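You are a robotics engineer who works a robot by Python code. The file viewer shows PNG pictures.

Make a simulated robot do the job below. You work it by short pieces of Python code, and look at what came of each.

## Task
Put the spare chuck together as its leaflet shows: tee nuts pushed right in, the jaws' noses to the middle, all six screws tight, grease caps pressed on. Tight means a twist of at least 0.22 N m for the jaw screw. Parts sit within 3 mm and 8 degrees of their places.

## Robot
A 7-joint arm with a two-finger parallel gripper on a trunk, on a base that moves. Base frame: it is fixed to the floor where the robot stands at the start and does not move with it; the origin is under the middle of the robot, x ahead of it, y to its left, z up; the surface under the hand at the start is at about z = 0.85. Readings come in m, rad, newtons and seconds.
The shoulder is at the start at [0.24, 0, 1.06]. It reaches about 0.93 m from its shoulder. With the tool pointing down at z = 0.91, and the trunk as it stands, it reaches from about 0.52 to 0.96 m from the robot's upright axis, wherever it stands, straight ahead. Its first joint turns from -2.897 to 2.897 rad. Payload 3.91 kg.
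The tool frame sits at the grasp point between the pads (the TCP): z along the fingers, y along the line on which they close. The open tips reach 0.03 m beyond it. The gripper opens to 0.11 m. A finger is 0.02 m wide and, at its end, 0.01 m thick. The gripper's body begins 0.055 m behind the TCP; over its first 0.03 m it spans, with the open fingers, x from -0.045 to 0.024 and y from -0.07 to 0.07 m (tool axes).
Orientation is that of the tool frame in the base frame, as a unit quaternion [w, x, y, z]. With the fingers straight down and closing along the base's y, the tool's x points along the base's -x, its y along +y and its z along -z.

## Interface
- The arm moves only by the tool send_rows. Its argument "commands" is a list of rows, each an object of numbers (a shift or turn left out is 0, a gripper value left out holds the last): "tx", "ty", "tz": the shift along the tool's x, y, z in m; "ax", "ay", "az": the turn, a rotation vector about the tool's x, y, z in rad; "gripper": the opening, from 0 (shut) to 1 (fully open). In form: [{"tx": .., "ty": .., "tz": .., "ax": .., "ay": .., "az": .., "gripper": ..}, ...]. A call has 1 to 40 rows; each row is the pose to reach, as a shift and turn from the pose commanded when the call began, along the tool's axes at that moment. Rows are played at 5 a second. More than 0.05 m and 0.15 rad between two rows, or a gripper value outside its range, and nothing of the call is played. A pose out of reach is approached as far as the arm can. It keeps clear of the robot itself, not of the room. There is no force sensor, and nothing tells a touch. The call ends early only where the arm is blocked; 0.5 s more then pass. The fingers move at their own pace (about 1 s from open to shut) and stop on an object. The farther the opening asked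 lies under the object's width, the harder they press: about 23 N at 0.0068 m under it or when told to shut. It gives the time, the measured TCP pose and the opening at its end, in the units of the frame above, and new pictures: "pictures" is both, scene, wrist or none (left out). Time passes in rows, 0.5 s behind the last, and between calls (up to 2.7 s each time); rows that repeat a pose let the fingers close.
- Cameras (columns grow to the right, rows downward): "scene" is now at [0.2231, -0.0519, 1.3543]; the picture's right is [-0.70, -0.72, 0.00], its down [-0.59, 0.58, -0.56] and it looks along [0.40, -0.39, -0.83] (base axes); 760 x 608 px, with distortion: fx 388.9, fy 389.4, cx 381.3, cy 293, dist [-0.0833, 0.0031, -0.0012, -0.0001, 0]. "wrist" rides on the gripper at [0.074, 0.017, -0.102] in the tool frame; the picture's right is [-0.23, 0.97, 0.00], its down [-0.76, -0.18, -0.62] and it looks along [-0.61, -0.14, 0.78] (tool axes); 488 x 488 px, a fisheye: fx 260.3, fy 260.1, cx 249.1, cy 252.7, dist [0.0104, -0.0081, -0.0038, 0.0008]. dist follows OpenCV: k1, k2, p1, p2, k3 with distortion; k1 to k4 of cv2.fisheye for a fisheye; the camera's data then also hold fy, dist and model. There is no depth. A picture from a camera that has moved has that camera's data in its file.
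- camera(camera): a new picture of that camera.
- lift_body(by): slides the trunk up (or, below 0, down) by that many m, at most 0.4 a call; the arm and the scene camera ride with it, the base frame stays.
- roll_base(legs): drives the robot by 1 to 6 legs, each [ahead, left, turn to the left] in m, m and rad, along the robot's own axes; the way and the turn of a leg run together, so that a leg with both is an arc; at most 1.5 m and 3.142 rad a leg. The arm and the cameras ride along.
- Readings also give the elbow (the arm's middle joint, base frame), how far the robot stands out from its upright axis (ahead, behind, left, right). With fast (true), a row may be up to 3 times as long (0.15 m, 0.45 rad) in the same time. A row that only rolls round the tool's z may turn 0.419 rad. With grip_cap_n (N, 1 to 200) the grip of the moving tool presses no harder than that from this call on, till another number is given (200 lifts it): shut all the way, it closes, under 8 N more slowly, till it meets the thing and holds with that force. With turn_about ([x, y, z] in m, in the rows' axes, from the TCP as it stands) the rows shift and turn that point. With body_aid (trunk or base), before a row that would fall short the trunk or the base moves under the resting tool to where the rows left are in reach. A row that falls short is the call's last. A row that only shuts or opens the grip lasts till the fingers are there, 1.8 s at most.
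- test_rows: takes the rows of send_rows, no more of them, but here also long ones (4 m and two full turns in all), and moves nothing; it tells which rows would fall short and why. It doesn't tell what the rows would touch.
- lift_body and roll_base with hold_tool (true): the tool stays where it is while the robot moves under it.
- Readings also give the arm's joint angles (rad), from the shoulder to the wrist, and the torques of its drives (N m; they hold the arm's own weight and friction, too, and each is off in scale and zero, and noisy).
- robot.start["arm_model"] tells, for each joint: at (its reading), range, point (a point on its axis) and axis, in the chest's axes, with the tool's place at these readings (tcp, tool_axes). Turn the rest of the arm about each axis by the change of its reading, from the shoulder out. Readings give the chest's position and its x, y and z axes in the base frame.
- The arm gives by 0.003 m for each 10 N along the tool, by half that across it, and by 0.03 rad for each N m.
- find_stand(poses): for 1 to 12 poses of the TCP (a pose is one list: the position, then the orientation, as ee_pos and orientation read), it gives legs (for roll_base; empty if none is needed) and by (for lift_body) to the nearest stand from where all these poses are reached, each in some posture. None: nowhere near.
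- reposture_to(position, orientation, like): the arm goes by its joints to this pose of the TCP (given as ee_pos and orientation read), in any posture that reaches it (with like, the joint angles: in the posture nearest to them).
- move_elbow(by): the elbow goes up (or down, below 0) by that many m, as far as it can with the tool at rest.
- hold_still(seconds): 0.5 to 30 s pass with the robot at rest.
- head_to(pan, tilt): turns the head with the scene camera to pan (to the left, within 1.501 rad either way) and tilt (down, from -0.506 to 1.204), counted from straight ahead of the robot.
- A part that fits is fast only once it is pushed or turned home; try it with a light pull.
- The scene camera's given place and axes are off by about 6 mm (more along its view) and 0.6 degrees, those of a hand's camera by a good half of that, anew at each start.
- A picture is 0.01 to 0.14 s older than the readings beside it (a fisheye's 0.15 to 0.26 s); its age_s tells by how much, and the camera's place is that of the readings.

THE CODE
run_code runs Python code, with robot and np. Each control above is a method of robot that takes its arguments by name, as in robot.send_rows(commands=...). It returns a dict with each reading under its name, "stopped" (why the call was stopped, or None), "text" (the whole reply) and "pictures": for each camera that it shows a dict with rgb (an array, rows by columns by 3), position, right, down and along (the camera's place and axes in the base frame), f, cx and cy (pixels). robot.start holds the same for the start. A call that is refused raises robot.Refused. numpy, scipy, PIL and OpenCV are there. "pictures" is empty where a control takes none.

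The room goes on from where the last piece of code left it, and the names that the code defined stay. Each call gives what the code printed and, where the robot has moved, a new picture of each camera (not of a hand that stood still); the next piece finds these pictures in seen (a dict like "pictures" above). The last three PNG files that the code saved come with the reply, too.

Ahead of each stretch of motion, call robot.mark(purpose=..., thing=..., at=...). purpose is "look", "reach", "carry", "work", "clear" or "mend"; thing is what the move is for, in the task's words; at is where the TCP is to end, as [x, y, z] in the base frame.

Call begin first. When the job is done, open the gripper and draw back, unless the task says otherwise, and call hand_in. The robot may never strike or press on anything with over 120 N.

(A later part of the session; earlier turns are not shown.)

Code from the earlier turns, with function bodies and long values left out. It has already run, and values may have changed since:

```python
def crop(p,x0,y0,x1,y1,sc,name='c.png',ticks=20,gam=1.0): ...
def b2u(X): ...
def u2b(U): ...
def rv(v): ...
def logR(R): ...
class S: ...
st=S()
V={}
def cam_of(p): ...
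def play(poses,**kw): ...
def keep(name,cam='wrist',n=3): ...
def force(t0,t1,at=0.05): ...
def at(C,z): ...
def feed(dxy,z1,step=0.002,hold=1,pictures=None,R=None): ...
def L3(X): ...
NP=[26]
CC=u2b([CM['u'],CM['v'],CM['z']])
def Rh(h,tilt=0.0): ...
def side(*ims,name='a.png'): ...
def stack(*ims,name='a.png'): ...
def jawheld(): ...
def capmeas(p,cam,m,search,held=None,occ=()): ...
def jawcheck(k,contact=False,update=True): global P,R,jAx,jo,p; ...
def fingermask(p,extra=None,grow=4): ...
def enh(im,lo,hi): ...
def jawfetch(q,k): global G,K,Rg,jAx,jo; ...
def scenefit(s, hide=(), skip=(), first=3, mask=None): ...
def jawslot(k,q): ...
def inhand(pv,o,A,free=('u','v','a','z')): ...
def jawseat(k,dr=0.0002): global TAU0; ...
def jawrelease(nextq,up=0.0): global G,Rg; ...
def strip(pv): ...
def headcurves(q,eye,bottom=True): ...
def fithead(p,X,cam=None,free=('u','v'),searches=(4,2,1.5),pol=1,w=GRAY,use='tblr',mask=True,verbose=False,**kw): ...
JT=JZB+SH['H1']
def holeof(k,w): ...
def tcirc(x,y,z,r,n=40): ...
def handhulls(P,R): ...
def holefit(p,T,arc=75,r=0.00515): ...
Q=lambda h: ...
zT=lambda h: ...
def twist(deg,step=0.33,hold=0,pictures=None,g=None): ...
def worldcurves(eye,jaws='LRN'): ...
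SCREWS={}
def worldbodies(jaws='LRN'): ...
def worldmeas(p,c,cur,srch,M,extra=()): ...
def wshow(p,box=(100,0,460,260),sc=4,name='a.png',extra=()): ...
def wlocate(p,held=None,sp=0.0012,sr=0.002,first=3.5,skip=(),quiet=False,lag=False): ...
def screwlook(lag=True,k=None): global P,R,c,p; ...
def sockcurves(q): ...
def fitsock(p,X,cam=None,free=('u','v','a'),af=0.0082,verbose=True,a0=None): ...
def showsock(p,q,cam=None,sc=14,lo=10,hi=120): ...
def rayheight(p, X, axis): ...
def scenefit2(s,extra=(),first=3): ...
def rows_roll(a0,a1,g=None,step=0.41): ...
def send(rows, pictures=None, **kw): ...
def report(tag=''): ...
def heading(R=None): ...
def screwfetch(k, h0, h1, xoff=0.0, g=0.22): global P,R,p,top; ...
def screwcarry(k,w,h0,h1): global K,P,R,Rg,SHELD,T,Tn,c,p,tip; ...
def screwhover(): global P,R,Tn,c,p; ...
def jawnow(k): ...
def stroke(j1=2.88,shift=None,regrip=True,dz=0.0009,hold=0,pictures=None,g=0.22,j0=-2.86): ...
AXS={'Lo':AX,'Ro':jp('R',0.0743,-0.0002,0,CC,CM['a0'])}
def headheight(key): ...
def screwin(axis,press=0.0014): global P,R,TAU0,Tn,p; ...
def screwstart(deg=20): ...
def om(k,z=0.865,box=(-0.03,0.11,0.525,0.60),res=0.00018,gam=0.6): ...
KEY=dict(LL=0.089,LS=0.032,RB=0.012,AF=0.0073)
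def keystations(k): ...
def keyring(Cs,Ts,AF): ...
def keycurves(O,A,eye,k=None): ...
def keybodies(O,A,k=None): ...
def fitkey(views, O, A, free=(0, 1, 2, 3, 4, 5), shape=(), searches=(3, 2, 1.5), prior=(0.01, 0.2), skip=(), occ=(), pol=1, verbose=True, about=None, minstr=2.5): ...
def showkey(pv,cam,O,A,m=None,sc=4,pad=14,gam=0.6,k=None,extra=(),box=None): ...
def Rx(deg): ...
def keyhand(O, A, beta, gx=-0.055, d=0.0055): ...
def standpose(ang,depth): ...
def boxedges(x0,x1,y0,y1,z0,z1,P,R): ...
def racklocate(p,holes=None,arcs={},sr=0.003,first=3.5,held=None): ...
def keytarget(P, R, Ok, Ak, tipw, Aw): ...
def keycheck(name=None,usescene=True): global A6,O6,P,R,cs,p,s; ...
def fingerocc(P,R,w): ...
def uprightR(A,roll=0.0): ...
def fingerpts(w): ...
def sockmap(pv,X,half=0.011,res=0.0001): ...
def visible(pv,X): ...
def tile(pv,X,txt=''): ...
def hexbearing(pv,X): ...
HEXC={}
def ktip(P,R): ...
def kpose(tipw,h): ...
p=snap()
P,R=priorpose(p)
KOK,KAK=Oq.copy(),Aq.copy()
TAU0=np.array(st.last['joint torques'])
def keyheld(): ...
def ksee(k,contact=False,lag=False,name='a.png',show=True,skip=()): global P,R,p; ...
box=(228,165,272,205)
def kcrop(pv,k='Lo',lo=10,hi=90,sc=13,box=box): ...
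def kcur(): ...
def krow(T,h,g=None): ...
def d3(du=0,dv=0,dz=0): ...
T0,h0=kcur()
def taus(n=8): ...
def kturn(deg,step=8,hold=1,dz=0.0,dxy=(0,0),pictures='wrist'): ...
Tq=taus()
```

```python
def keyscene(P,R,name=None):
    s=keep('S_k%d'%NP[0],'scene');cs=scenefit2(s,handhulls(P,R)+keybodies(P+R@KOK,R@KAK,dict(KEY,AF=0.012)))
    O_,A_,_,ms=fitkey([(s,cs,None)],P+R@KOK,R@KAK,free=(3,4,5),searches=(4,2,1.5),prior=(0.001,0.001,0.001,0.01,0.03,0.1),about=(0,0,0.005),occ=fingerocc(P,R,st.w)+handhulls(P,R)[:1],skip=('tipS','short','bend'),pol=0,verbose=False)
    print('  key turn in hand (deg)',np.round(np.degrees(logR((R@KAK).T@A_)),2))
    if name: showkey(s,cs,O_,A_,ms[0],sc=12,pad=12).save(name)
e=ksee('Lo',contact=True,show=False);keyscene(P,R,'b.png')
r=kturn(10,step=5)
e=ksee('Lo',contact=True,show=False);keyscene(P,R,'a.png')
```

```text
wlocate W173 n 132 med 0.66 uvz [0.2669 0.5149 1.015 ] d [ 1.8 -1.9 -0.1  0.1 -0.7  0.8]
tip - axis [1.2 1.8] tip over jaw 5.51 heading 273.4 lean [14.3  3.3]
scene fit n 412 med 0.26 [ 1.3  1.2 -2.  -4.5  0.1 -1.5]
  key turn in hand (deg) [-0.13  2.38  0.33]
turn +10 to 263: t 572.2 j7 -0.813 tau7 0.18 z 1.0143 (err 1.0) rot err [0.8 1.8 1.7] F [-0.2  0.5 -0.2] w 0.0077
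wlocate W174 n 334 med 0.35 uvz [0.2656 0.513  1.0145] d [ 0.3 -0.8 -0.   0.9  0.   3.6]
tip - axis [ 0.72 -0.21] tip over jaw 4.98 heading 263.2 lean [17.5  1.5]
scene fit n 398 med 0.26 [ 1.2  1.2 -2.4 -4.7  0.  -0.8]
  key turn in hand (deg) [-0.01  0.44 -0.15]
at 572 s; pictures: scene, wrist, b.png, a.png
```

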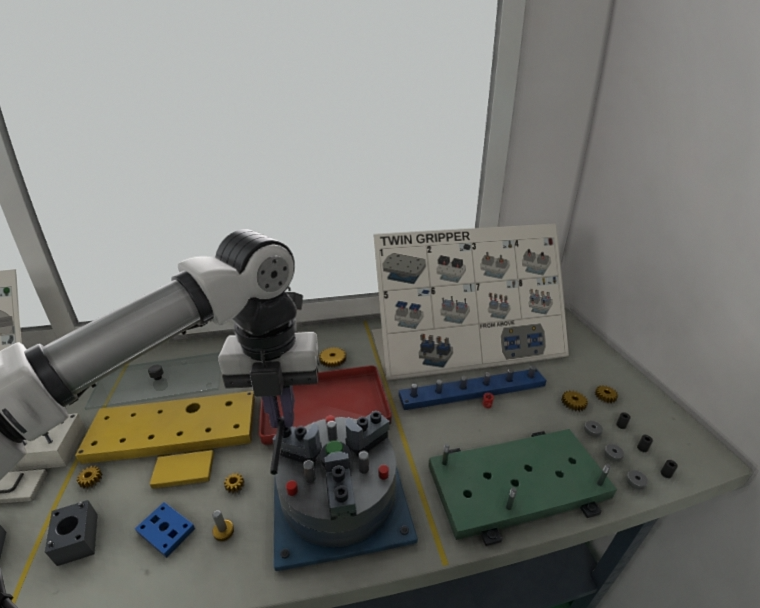

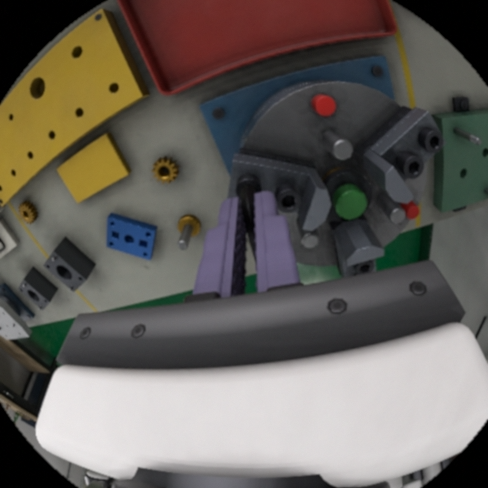

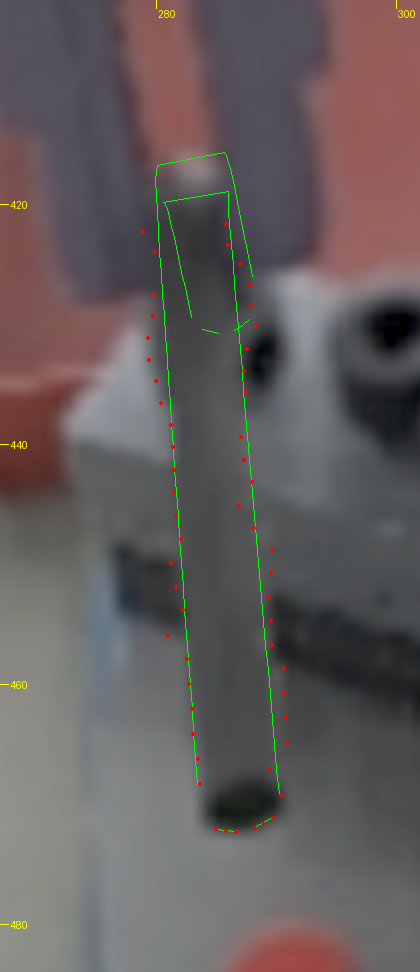

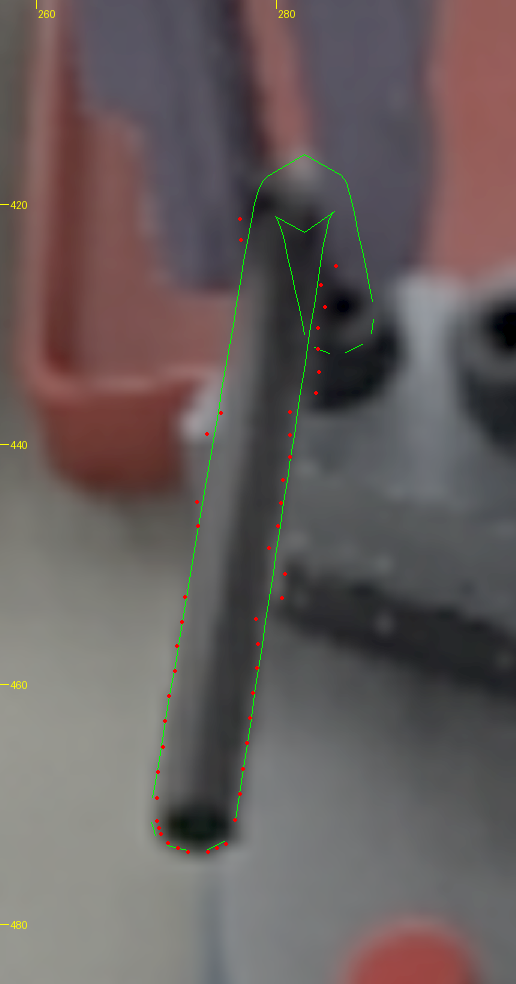

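```python
r=kturn(20,step=7,hold=2)
e=ksee('Lo',contact=True,show=False);keyscene(P,R,'a.png')
```

```text
turn +20 to 243: t 573.2 j7 -0.463 tau7 0.24 z 1.0149 (err 1.6) rot err [ 2.8  0.5 -1.9] F [0.5 1.2 0.3] w 0.0077
wlocate W175 n 460 med 0.39 uvz [0.2646 0.5135 1.0145] d [ 1.2 -0.7 -0.  -0.6  0.4  4.2]
tip - axis [ 0.82 -0.12] tip over jaw 5.02 heading 243.4 lean [16.2 -2.6]
scene fit n 407 med 0.27 [ 1.8  1.6 -2.4 -5.2  0.8 -2.1]
  key turn in hand (deg) [ 0.01  0.21 -0.4 ]
at 573 s; pictures: scene, wrist, a.png
```

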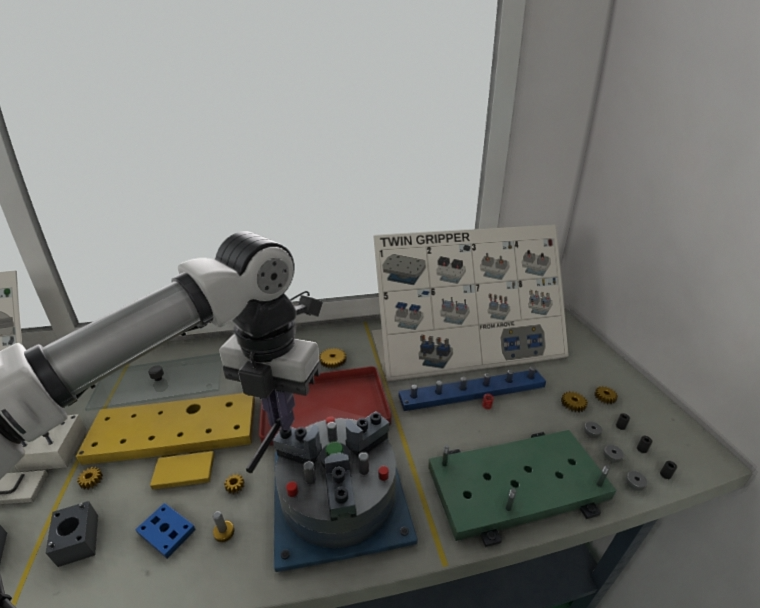

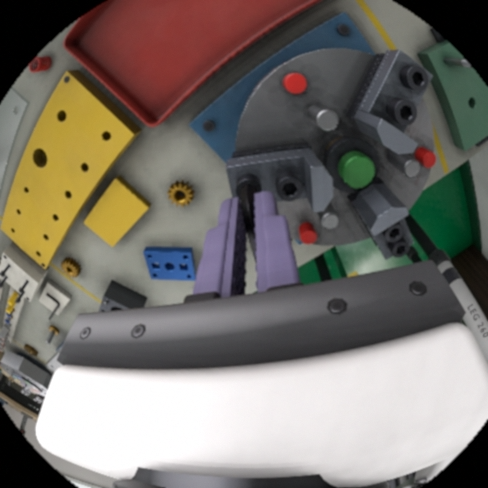

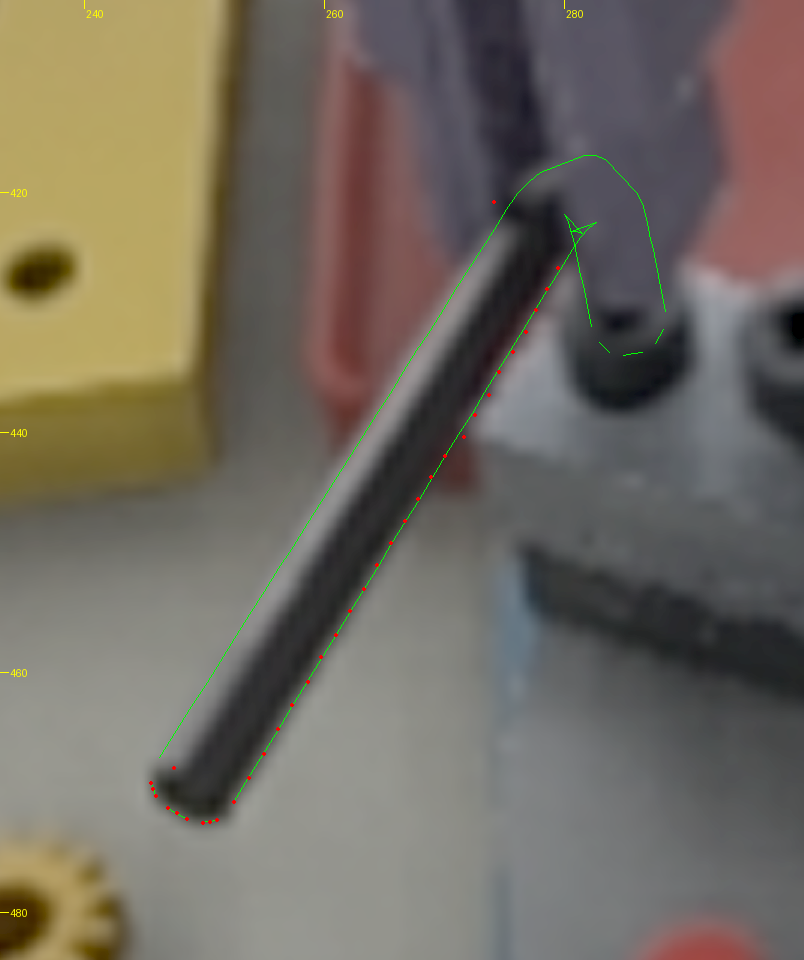

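```python
r=kturn(20,step=7,hold=2)
e=ksee('Lo',contact=True,show=False);keyscene(P,R,'a.png')
```

```text
turn +20 to 223: t 574.3 j7 -0.120 tau7 0.29 z 1.0141 (err 0.8) rot err [ 0.  -2.8  0.7] F [-2.9 -2.   0.2] w 0.0077
wlocate W176 n 437 med 0.40 uvz [0.2637 0.5148 1.0146] d [ 0.4 -0.5 -0.1 -0.8  0.   6.2]
tip - axis [0.86 0.02] tip over jaw 5.17 heading 223.4 lean [ 13.9 -12.4]
scene fit n 403 med 0.27 [ 1.2  1.2 -2.5 -4.5 -0.2 -1.5]
  key turn in hand (deg) [-0.03  1.25 -0.03]
at 574 s; pictures: scene, wrist, a.png
```

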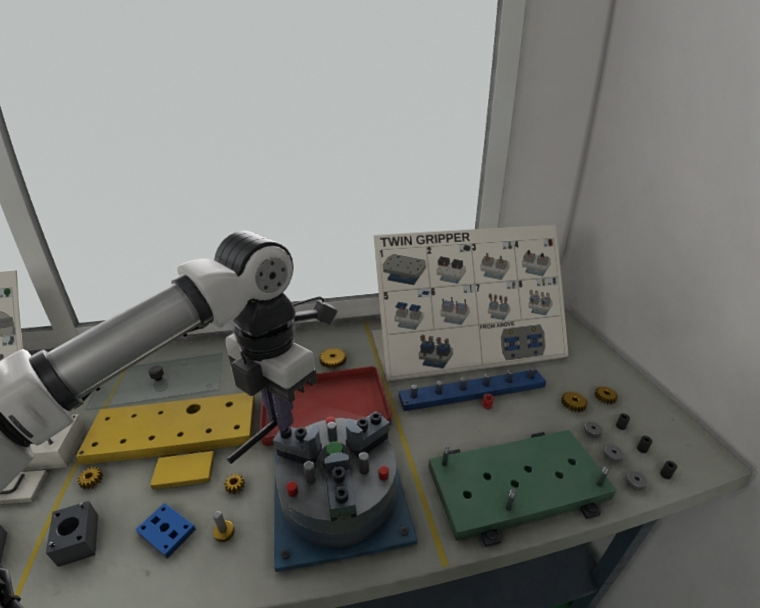

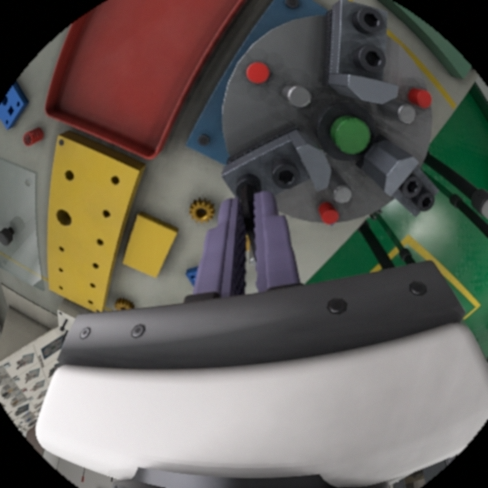

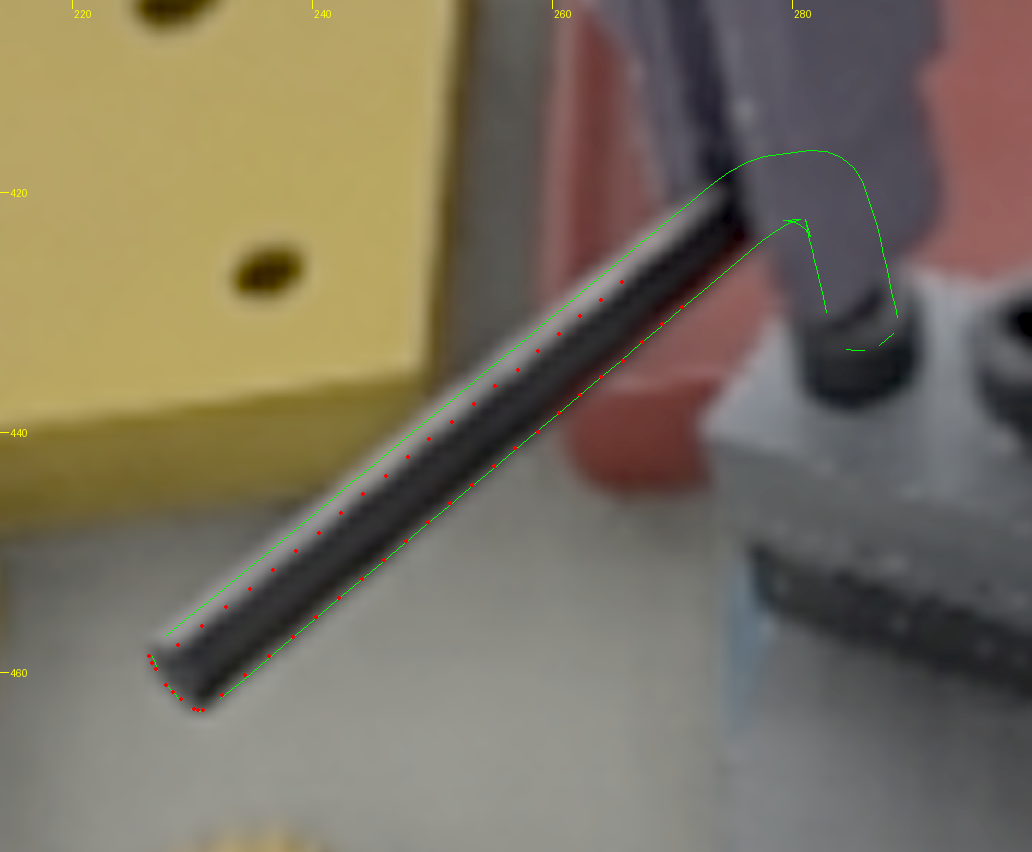

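```python
r=kturn(25,step=7,hold=2,dxy=(-0.6,-0.3))
e=ksee('Lo',contact=True,show=False);keyscene(P,R,'a.png')
```

```text
turn +25 to 198: t 575.8 j7 0.321 tau7 0.33 z 1.0152 (err 1.9) rot err [5.  3.3 0. ] F [-0.4  0.8 -0.4] w 0.0078
wlocate W177 n 389 med 0.39 uvz [0.2625 0.5154 1.0142] d [-0.  -0.7 -0.8  1.  -0.8  1. ]
tip - axis [ 0.35 -0.43] tip over jaw 4.70 heading 198.1 lean [ 8.  -8.9]
scene fit n 407 med 0.27 [ 1.5  1.2 -2.6 -4.8  0.3 -1.2]
  key turn in hand (deg) [-0.1   0.35 -1.46]
at 576 s; pictures: scene, wrist, a.png
```

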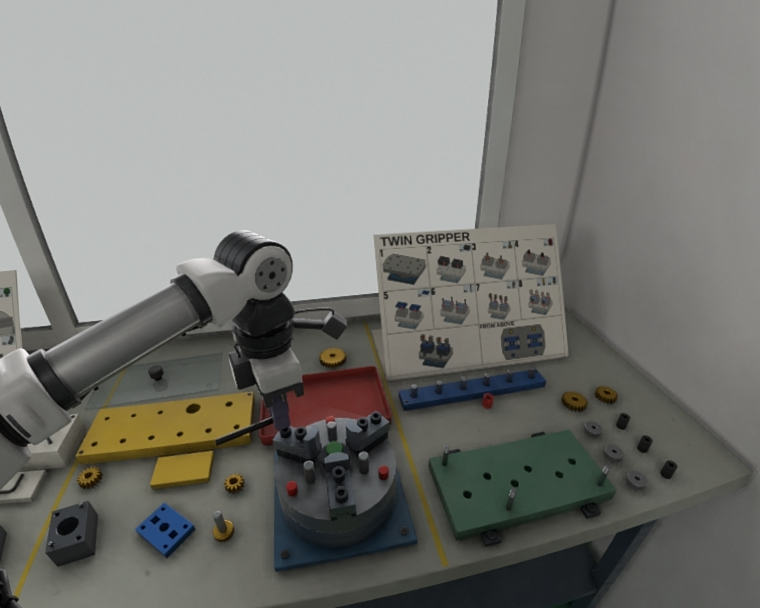

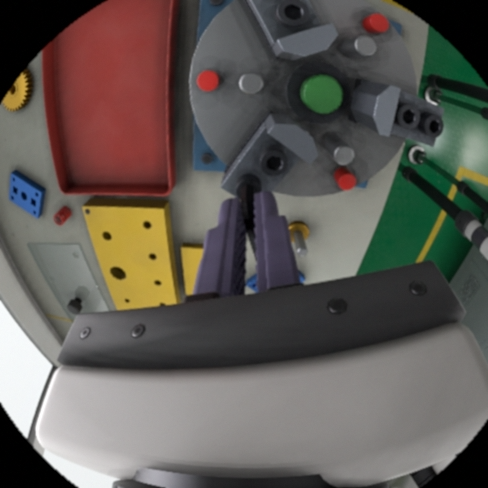

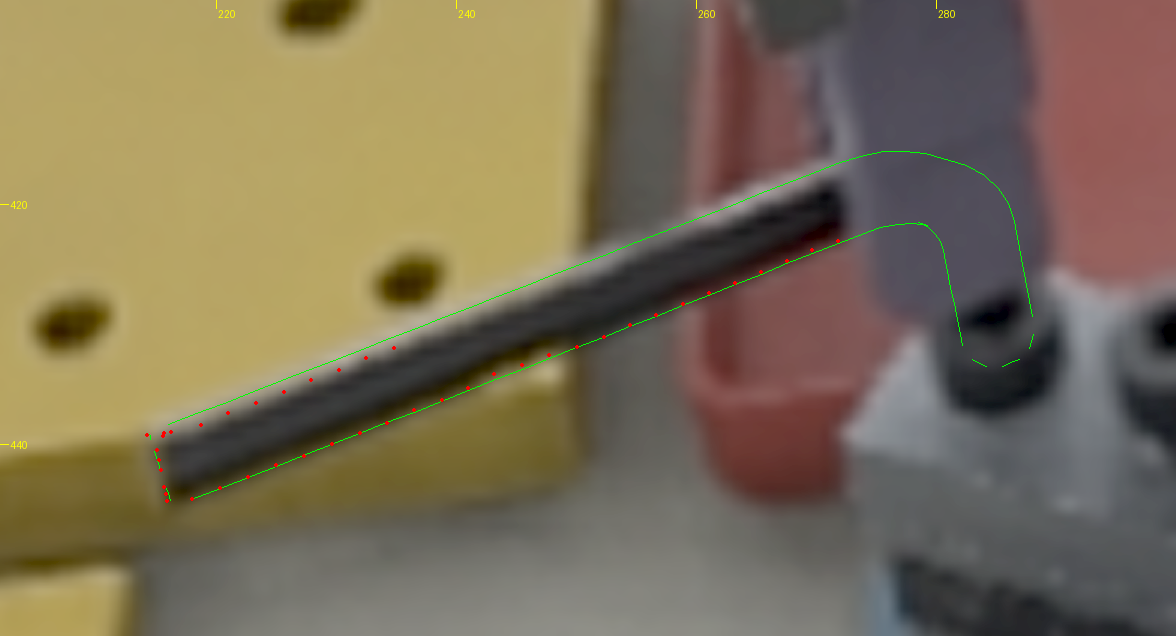

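```python
r=kturn(25,step=7,hold=2)
e=ksee('Lo',contact=True,show=False);keyscene(P,R,'a.png')
```

```text
turn +25 to 173: t 577.0 j7 0.757 tau7 0.37 z 1.0145 (err 1.2) rot err [ 7.  -1.6 -5.2] F [-1.8  1.6  3.2] w 0.0079
wlocate W178 n 377 med 0.39 uvz [0.2625 0.517  1.0143] d [ 0.4 -0.9 -0.5 -0.   0.5  4.6]
tip - axis [ 0.22 -0.56] tip over jaw 4.83 heading 173.6 lean [  0.3 -13.1]
scene fit n 412 med 0.27 [ 1.3  1.2 -2.3 -4.6  0.3 -1.6]
  key turn in hand (deg) [-0.03 -1.21 -3.89]
at 577 s; pictures: scene, wrist, a.png
```

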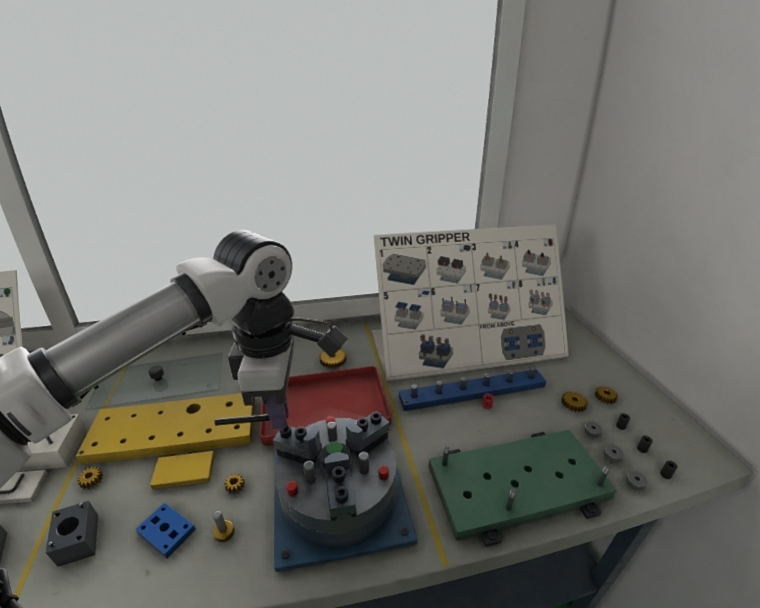

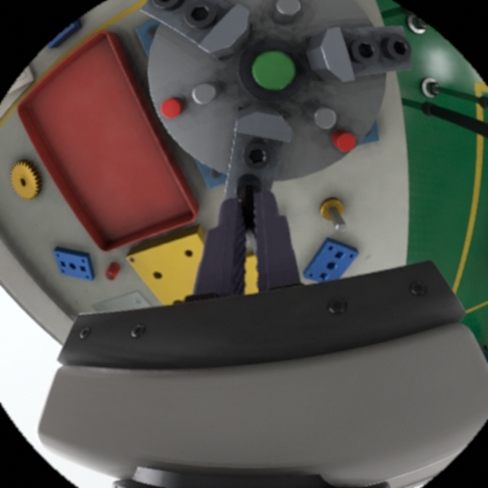

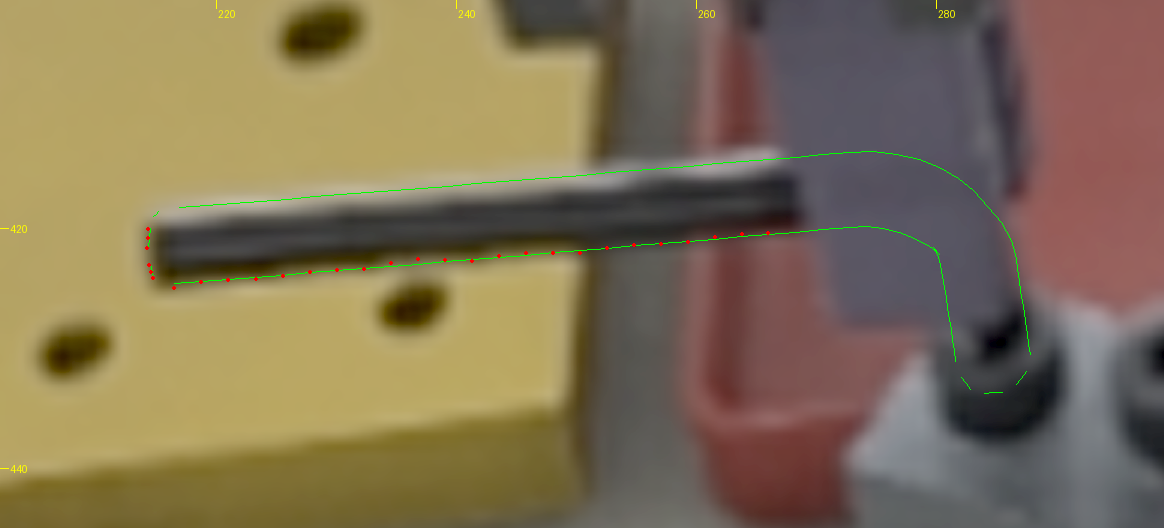

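```python
r=kturn(20,step=7,hold=2,dz=0.4)
e=ksee('Lo',contact=True,show=False);keyscene(P,R,'a.png')
```

```text
turn +20 to 153: t 578.1 j7 1.117 tau7 0.42 z 1.0147 (err 1.0) rot err [ 5.9  1.1 -2.5] F [-3.9 -1.1  0.4] w 0.0077
wlocate W179 n 380 med 0.42 uvz [0.2626 0.5185 1.0142] d [-0.5 -0.  -0.8  0.8  0.4  5. ]
tip - axis [-0.01 -0.34] tip over jaw 4.75 heading 153.5 lean [ -2.  -13.6]
scene fit n 377 med 0.25 [ 1.   1.  -1.7 -4.2  1.  -0.2]
Traceback (most recent call last):
  File "code251", line 2, in <module>
    e=ksee('Lo',contact=True,show=False);keyscene(P,R,'a.png')
                                         ~~~~~~~~^^^^^^^^^^^^^
  File "code246", line 3, in keyscene
    O_,A_,_,ms=fitkey([(s,cs,None)],P+R@KOK,R@KAK,free=(3,4,5),searches=(4,2,1.5),prior=(0.001,0.001,0.001,0.01,0.03,0.1),about=(0,0,0.005),occ=fingerocc(P,R,st.w)+handhulls(P,R)[:1],skip=('tipS','short','bend'),pol=0,verbose=False)
               ~~~~~~^^^^^^^^^^^^^^^^^^^^^^^^^^^^^^^^^^^^^^^^^^^^^^^^^^^^^^^^^^^^^^^^^^^^^^^^^^^^^^^^^^^^^^^^^^^^^^^^^^^^^^^^^^^^^^^^^^^^^^^^^^^^^^^^^^^^^^^^^^^^^^^^^^^^^^^^^^^^^^^^^^^^^^^^^^^^^^^^^^^^^^^^^^^^^^^^^^^^^^^^^^^^^^^^^^^
  File "code204", line 50, in fitkey
    s=least_squares(f,y,x_scale=1e-3);y=s.x
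  File "code204", line 49, in f
    r=np.concatenate(r);s_=0.4*max(1,srch/2.5);return np.r_[np.sign(r)*s_*np.sqrt(np.log1p((r/s_)**2)),0.6*y[:len(free)]/sg]
ValueError: need at least one array to concatenate
at 578 s; pictures: scene, wrist
```

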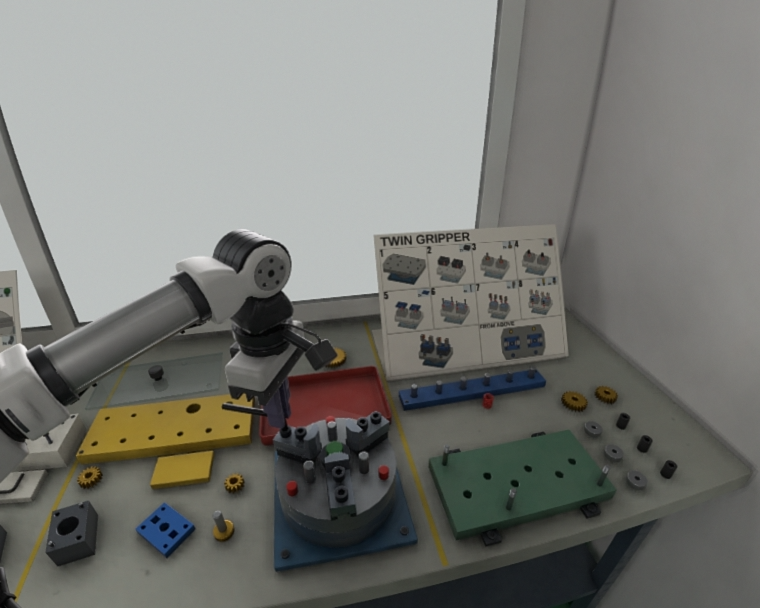

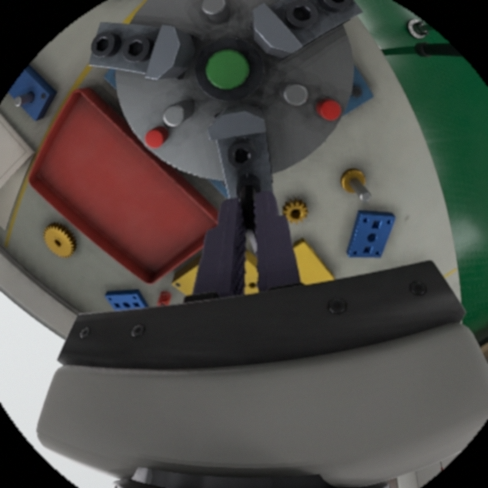

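```python
TORQ={'Lo':0.42}
def survey(keys,t0,t1=1e9,show=True,maxn=8):
    rows=[];out={}
    for k in keys:
        zs=[];ims=[];cs_=[]
        for n,v in V.items():
            if n[0]=='W' and t0<v.get('t',0)<t1 and 'pose' in v and np.linalg.norm((v['tp']-CC)[:2])<0.12 and visible(v,SCREWS[k]):
                z,c_,af=hexbearing(v,SCREWS[k]);zs.append(z);d=b2u(cam_of(v)['position']-SCREWS[k]);cs_.append(np.r_[c_,d[:2]/d[2]])
                print(' ',k,n,'corner %.0f amp %.1f AF %.1f'%(np.degrees(np.angle(z))/6%60,abs(z),af),np.round(c_,1),'view',np.round(d[:2]/d[2],2));ims.append(tile(v,SCREWS[k],k+' '+n))
        if zs:
            out[k]=np.degrees(np.angle(np.sum(zs)))/6%60;rows.append(side(*ims[-maxn:],name=None));print(k,'corner %.0f'%out[k],'mean amp %.1f'%abs(np.mean(zs)))
    if show and rows: stack(*rows,name='b.png')
    return out
o=survey(['Li','Ri','Ni','Ro','No'],571.5)
```

```text
Li W175 corner 29 amp 2.2 AF 7.8 [-0.4  0.1] view [0.16 0.45]
  Li W176 corner 26 amp 2.6 AF 7.7 [-0.2  0.3] view [0.26 0.33]
  Li W177 corner 19 amp 2.5 AF 7.8 [-0.4  0.4] view [0.32 0.12]
  Li W178 corner 21 amp 3.6 AF 7.6 [-0.2  0.4] view [ 0.3  -0.08]
  Li W179 corner 27 amp 2.1 AF 7.5 [-0.4  0.5] view [ 0.21 -0.22]
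Li corner 24 mean amp 2.4
  Ri W174 corner 13 amp 1.6 AF 7.7 [0.2 0.7] view [-0.59  0.53]
  Ri W175 corner 15 amp 2.2 AF 7.7 [0.4 0.6] view [-0.44  0.45]
  Ri W176 corner 11 amp 1.7 AF 8.1 [0.5 0.4] view [-0.34  0.33]
  Ri W178 corner 10 amp 2.1 AF 8.2 [-0.   0.4] view [-0.31 -0.08]
  Ri W179 corner 9 amp 1.6 AF 8.0 [0.3 0.7] view [-0.39 -0.22]
Ri corner 12 mean amp 1.8
  Ni W175 corner 10 amp 1.5 AF 7.6 [ 0.  -0.2] view [-0.15  0.97]
  Ni W176 corner 7 amp 2.8 AF 7.6 [-0.2 -0.1] view [-0.04  0.85]
  Ni W177 corner 9 amp 2.3 AF 7.7 [-0.3 -0.1] view [0.02 0.64]
  Ni W178 corner 9 amp 2.0 AF 8.0 [-0.4 -0.2] view [-0.01  0.44]
  Ni W179 corner 13 amp 1.6 AF 8.0 [-0.3  0.1] view [-0.1  0.3]
Ni corner 10 mean amp 2.0
  Ro W174 corner 17 amp 1.7 AF 7.5 [-0.2  0.5] view [-0.72  0.43]
  Ro W175 corner 19 amp 1.5 AF 7.6 [-0.   0.4] view [-0.58  0.35]
  Ro W179 corner 17 amp 1.8 AF 7.6 [0.1 0. ] view [-0.53 -0.3 ]
Ro corner 17 mean amp 1.7
  No W175 corner 12 amp 1.3 AF 7.7 [-0.1  0. ] view [-0.14  1.11]
  No W176 corner 11 amp 1.4 AF 7.4 [-0.6 -0.1] view [-0.04  0.99]
  No W177 corner 12 amp 1.6 AF 7.6 [-0.7  0.1] view [0.02 0.79]
  No W178 corner 13 amp 1.8 AF 7.6 [-0.7 -0. ] view [-0.01  0.6 ]
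No corner 12 mean amp 1.5
at 578 s; pictures: b.png
```

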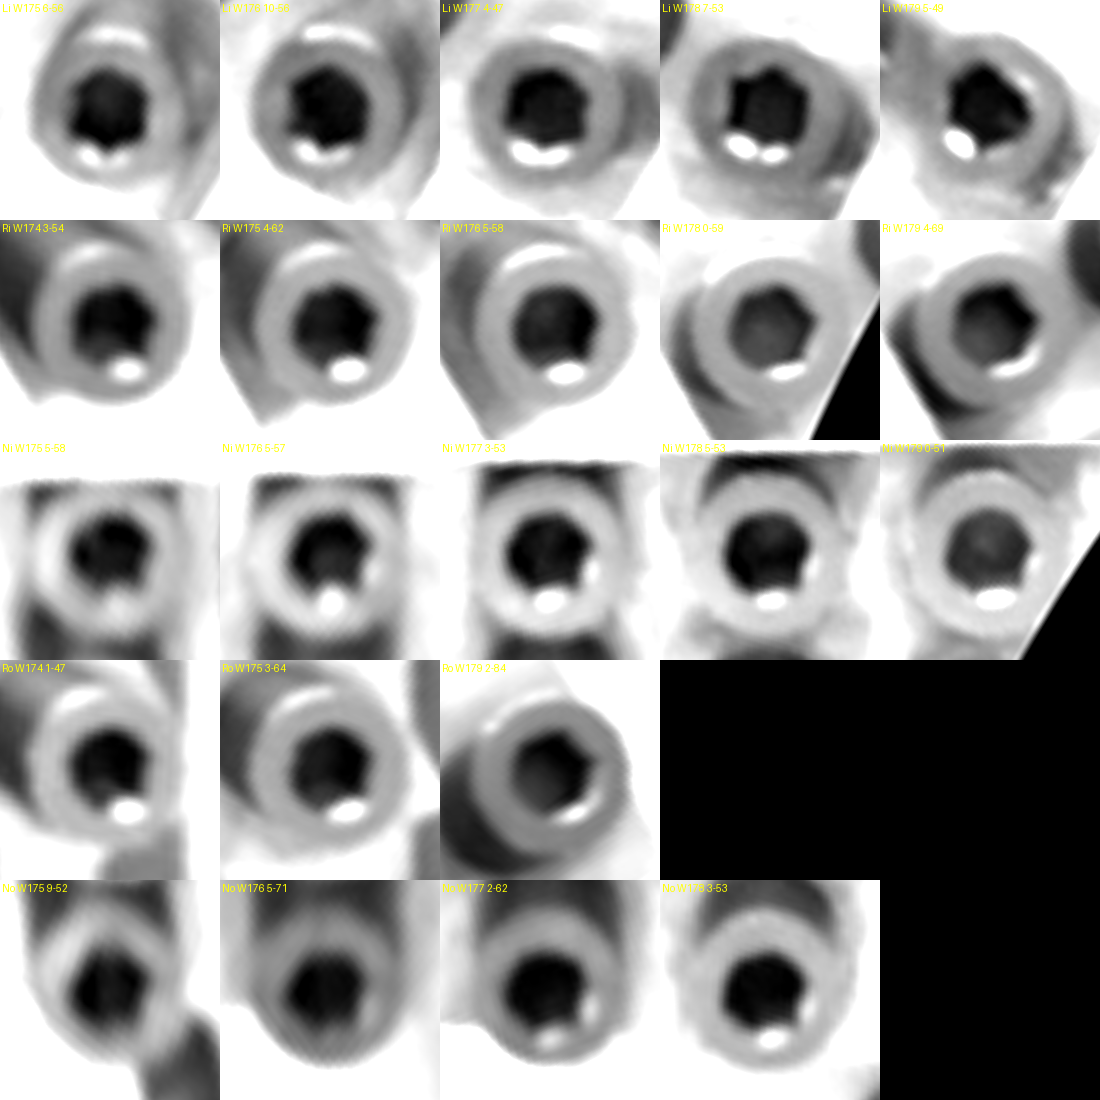

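```python
HEXC.update(Li=24,Ri=12,Ni=10,Ro=19,No=14)
for k,d_ in dict(Li=(-0.15,0.2),Ri=(0.25,0.35),Ni=(-0.1,-0.05),Ro=(0,0.1),No=(-0.2,0)).items():
    AXS[k]=AXS[k]+d3(*d_);SCREWS[k]=at(AXS[k],SCREWS[k][2])
KAK=rv([-0.004,0.003,0]);KOK=np.array([0.00367,0.0,0.0217]);print(ktip(np.zeros(3),np.eye(3)))
st.h=heading()%360
def krows(seq):
    rows=[];pp=st.p.copy();ph=st.h
    for T,h in seq:
        G_,R_=kpose(T,h);t=st.R.T@(G_-st.p);da=abs(np.radians(h-ph));ds=np.linalg.norm(G_-pp)
        assert (da<=0.149 and ds<0.049) or (da<=0.418 and ds<=0.00195),(len(rows),da,ds)
        rows.append(dict(tx=float(t[0]),ty=float(t[1]),tz=float(t[2]),az=float(np.radians(st.h-h))));pp=G_;ph=h
    return rows
def kplay(seq,tag='',pictures='wrist'):
    assert np.linalg.norm(logR(Rh(st.h).T@st.R))<1e-4
    r=send(krows(seq),pictures=pictures);st.h=seq[-1][1];report('%s h %.0f'%(tag,st.h));return r
def kT(): return ktip(st.p,st.R)
def ramp(total,vmax=23.5,ends=(11,)):
    # cumulative angles: short first and last rows, full speed between
    a=abs(total);e=list(ends) if a>2*sum(ends)+5 else [];m=a-2*sum(e);n=int(np.ceil(m/vmax));return np.sign(total)*np.cumsum(e+[m/n]*n+e[::-1])
def kmove(k,h1,over,ease=7):
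    # out of the socket, across to screw k, rolling to heading h1; ends `over` mm above its head
    T0=kT();zc=T0[2]-ktip(P,R)[2];h=st.h+ease;T1=at(SCREWS[k],SCREWS[k][2]+over*1e-3+zc);far=np.linalg.norm((T1-T0)[:2])>0.04
    zt=max(T1[2],T0[2]+0.008,(JT+0.026+zc) if far else 0);seq=[(T0,h),(at(T0,T0[2]+0.004),h),(at(T0,min(zt,T0[2]+0.012)),h)]
    if zt>T0[2]+0.012: seq.append((at(T0,zt),h))
    D=np.linalg.norm((T1-T0)[:2]);n=max(2,int(np.ceil(D/0.016)));sg=np.sign(h1-h);dh=sg*min(8.4,abs(h1-h)/n)
    for i in range(1,n+1): f=(1-np.cos(np.pi*i/n))/2;h+=dh;seq.append((at(T0+(T1-T0)*f,zt),h))
    if zt>T1[2]+1e-4:
        m=int(np.ceil((zt-T1[2])/0.006))
        for i in range(1,m+1): h+=sg*min(8.4,abs(h1-h));seq.append((at(T1,zt+(T1[2]-zt)*i/m),h))
    if abs(h1-h)>0.5: seq+=[(T1,h+a) for a in ramp(h1-h)]
    return seq+[seq[-1]]*2
seq=kmove('Li',324,3.5)
for T,h in seq: print(np.round(b2u(T),4),round(h))
rows=krows(seq);print(robot.test_rows(commands=rows)['text'])
```

```text
[0.0038 0.0001 0.0522]
[0.2659 0.5164 0.9615] 160
[0.2659 0.5164 0.9655] 160
[0.2659 0.5164 0.9735] 160
[0.2659 0.5164 0.9751] 160
[0.2768 0.5105 0.9751] 168
[0.2876 0.5047 0.9751] 177
[0.2876 0.5047 0.9751] 188
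[0.2876 0.5047 0.9751] 209
[0.2876 0.5047 0.9751] 230
[0.2876 0.5047 0.9751] 250
[0.2876 0.5047 0.9751] 271
[0.2876 0.5047 0.9751] 292
[0.2876 0.5047 0.9751] 313
[0.2876 0.5047 0.9751] 324
[0.2876 0.5047 0.9751] 324
[0.2876 0.5047 0.9751] 324
every row is in reach
at 578 s; pictures: scene, wrist
```

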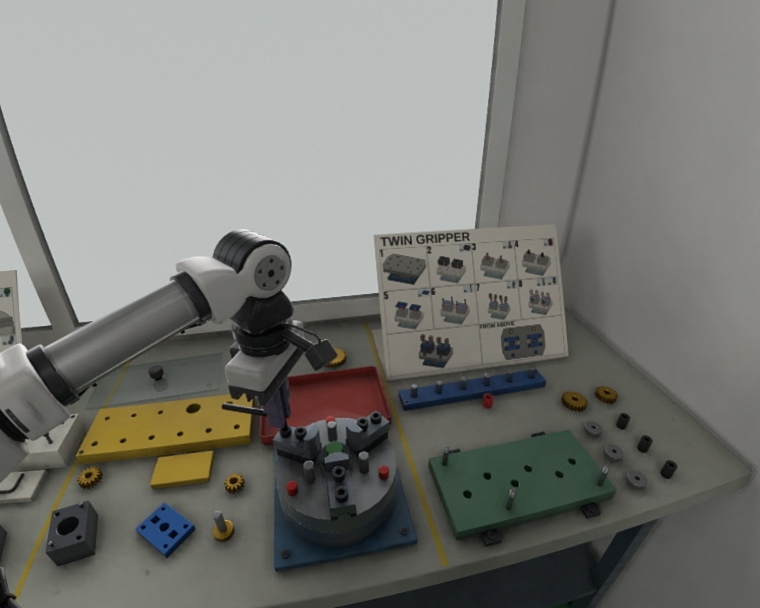

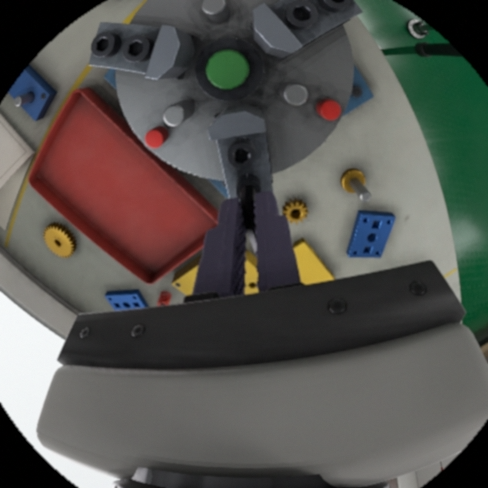

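```python
seq=kmove('Li',324,3.5)
seq=[(T+d3(-0.6,-0.1),h) if i<4 else (T,h) for i,(T,h) in enumerate(seq)]
robot.mark(purpose='carry',thing='hex key to the inner left jaw screw',at=L3(kpose(*seq[-1])[0]))
r=kplay(seq+[seq[-1]],'hover')
e=ksee('Li',show=False);side(kcrop(p,'Li'),enh(crop(p,*box,13,None,10),10,90),name='a.png');keyscene(P,R,'b.png')
```

```text
hover h 324 t 581.6 j7 -1.904 tau7 0.08 z 1.0275 (err 0.2) rot err [-6.2  1.4  4.2] F [ 0.1 -0.1  1.1] w 0.0076
wlocate W180 n 195 med 0.36 uvz [0.2903 0.5022 1.0271] d [ 0.3  0.1 -0.7 -0.4 -0.3 -0. ]
tip - axis [-0.19  0.01] tip over jaw 17.61 heading 323.9 lean [1.9 9.4]
scene fit n 385 med 0.27 [ 1.6  1.5 -1.9 -3.6 -0.2 -3.6]
  key turn in hand (deg) [ 0.06 -1.51 -0.55]
at 582 s; pictures: scene, wrist, a.png, b.png
```

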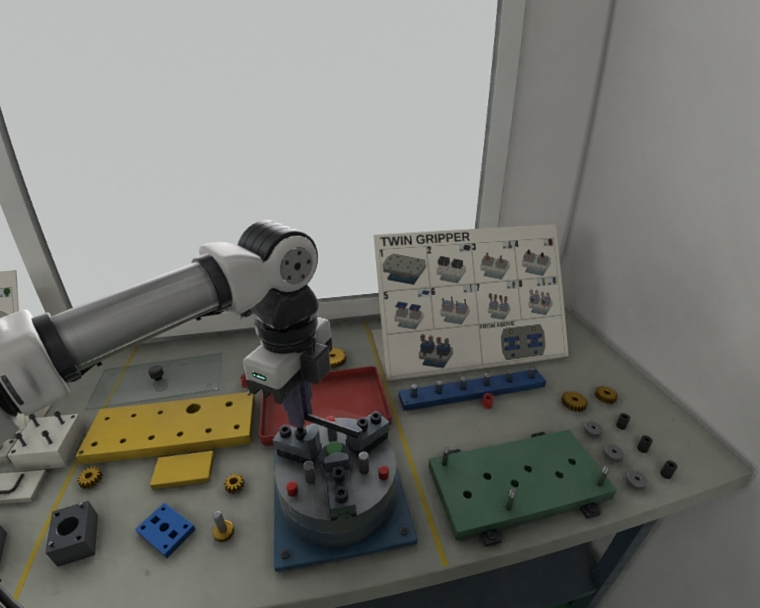

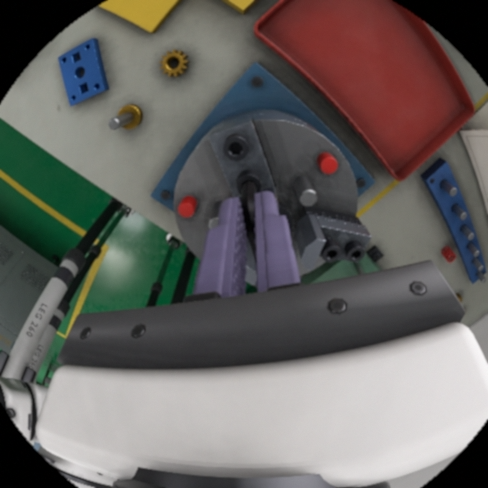

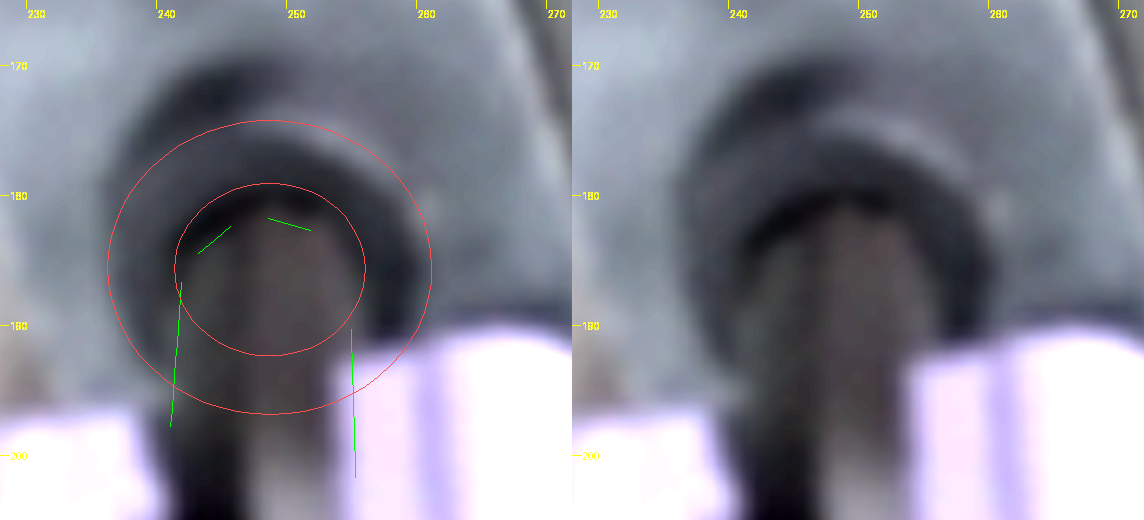

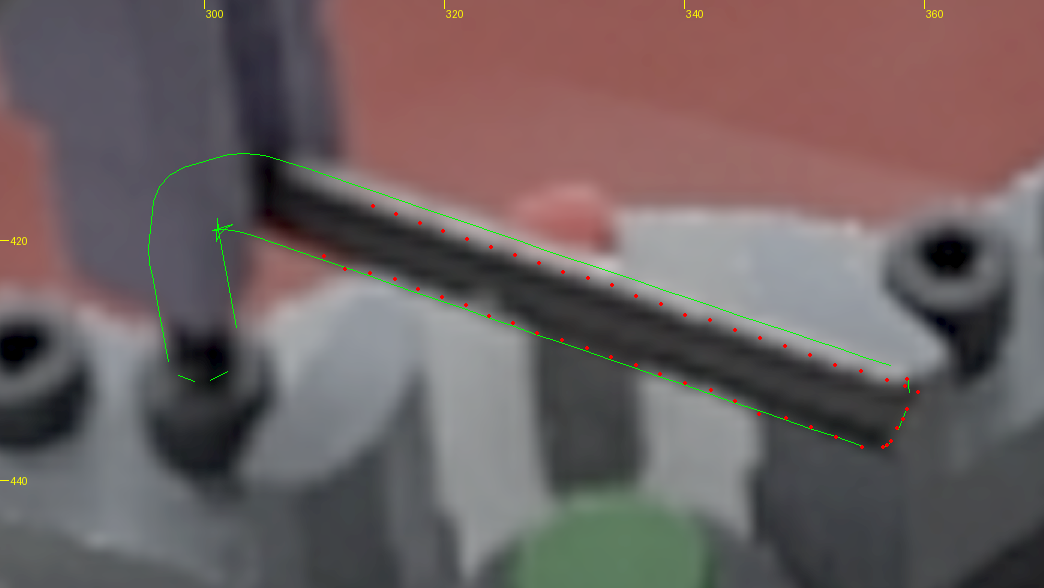

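```python
def kinsert(k,e,depth=4.8,gain=0.8,rock=5,sr=0.3,h=None):
    T0=kT()+u2b(np.r_[-gain*e,0]);z=T0[2]-(ktip(P,R)[2]-SCREWS[k][2]);h=st.h if h is None else h;up=(T0[2]-z)*1e3;B=at(T0,z)
    seq=[(B+d3(0,0,x),h) for x in np.linspace(up,0.8,max(2,int(np.ceil((up-0.8)/2))+1))[1:]]
    seq+=[(B+d3(sr,0,-0.3),h+rock),(B+d3(-sr/2,sr*0.87,-1.1),h),(B+d3(-sr/2,-sr*0.87,-1.8),h-rock),(B+d3(0,0,-2.6),h),(B+d3(0,0,-3.8),h),(B+d3(0,0,-depth),h),(B+d3(0,0,-depth),h),(B+d3(0,0,-depth),h)]
    return kplay(seq,'insert')
def klook(k,contact=True,lag=False):
    e=ksee(k,contact=contact,show=False,lag=lag);side(kcrop(p,k),enh(crop(p,*box,13,None,10),10,90),name='a.png');return e
robot.mark(purpose='work',thing='inner left jaw screw: run down and tighten with the hex key',at=L3(st.p-[0,0,0.0125]))
r=kinsert('Li',e);e=klook('Li')
```

```text
insert h 324 t 583.7 j7 -1.929 tau7 0.12 z 1.0204 (err 0.7) rot err [ 0.2 -2.   0. ] F [ 0.4 -2.4  0.4] w 0.0076
wlocate W181 n 193 med 0.31 uvz [0.29   0.5024 1.0199] d [-0.  -0.1 -0.1 -0.4 -0.3 -0.1]
tip - axis [-0.49 -0.06] tip over jaw 10.39 heading 324.0 lean [2.3 4.2]
at 584 s; pictures: scene, wrist, a.png
```

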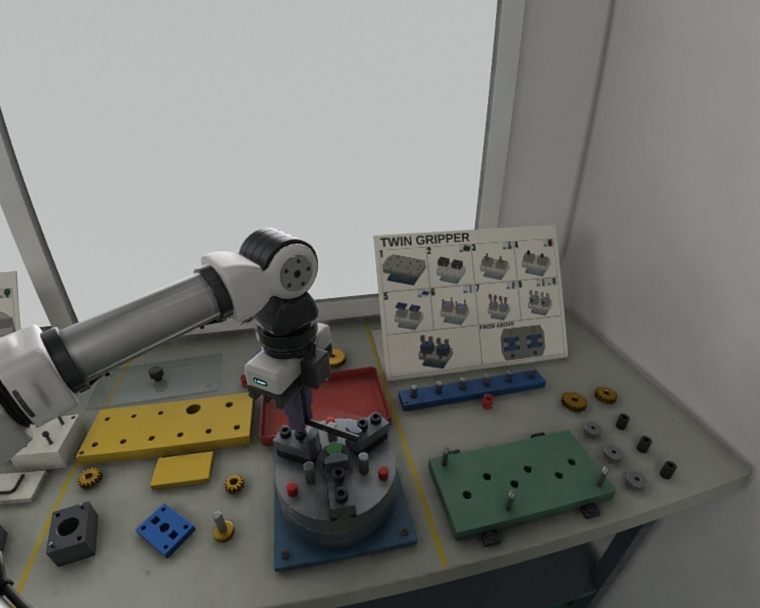

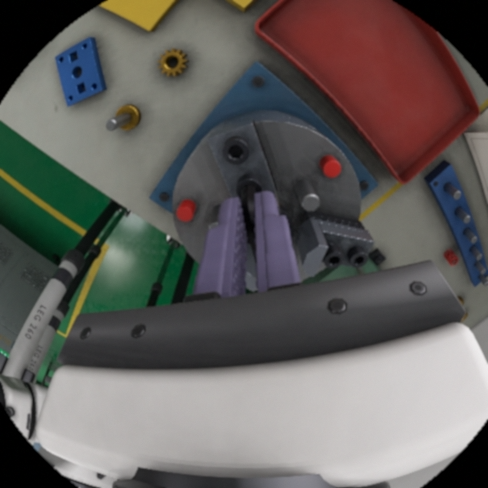

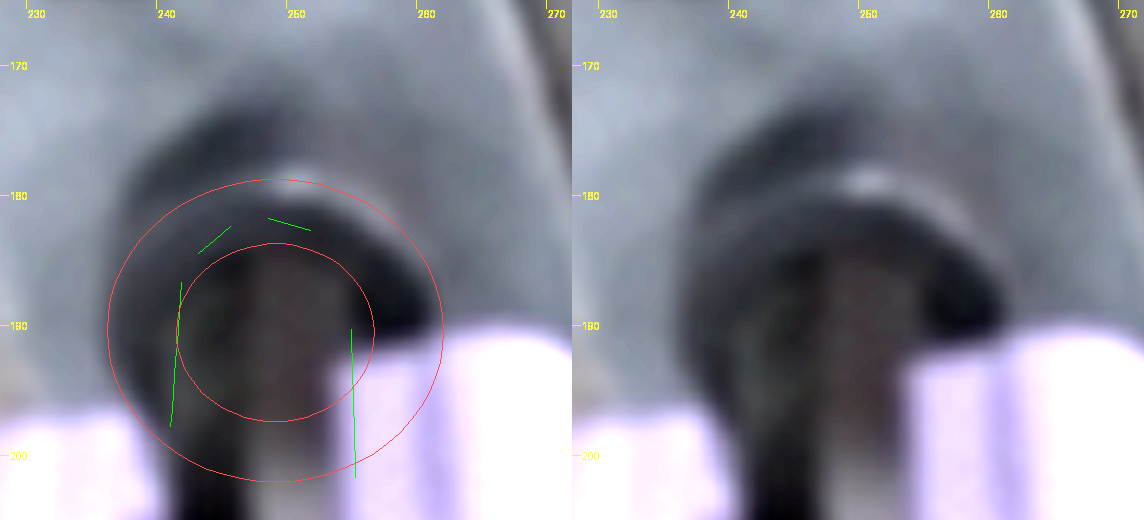

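```python
PITCH=1.42
def kstroke(h1,dxy=(0,0),dz=0.0,vmax=23.5):
    T0=kT();a=ramp(st.h-h1,vmax);return [(T0+d3(dxy[0],dxy[1],dz-PITCH*x/360),st.h-x) for x in a]
def relief(gain=0.15):
    F=force(TAU0,st.last['joint torques']);return tuple(np.clip(gain*F[:2],-0.6,0.6))
seq=kstroke(57,relief(),-0.3);print(len(seq))
r=kplay(seq+[seq[-1]]*2,'stroke');TURNED={'Li':260}
e=klook('Li',lag=True)
```

```text
13
stroke h 57 t 586.8 j7 2.700 tau7 0.04 z 1.0196 (err 1.3) rot err [-2.1 -6.   1. ] F [0.7 0.8 0.5] w 0.0076
  lag roll 1.0 deg
wlocate W182 n 342 med 0.37 uvz [0.2892 0.5069 1.0199] d [-0.   0.4  0.4  0.4 -1.8 -0.2]
tip - axis [-0.59 -0.58] tip over jaw 10.42 heading 57.9 lean [-5.5  6.7]
at 587 s; pictures: scene, wrist, a.png
```

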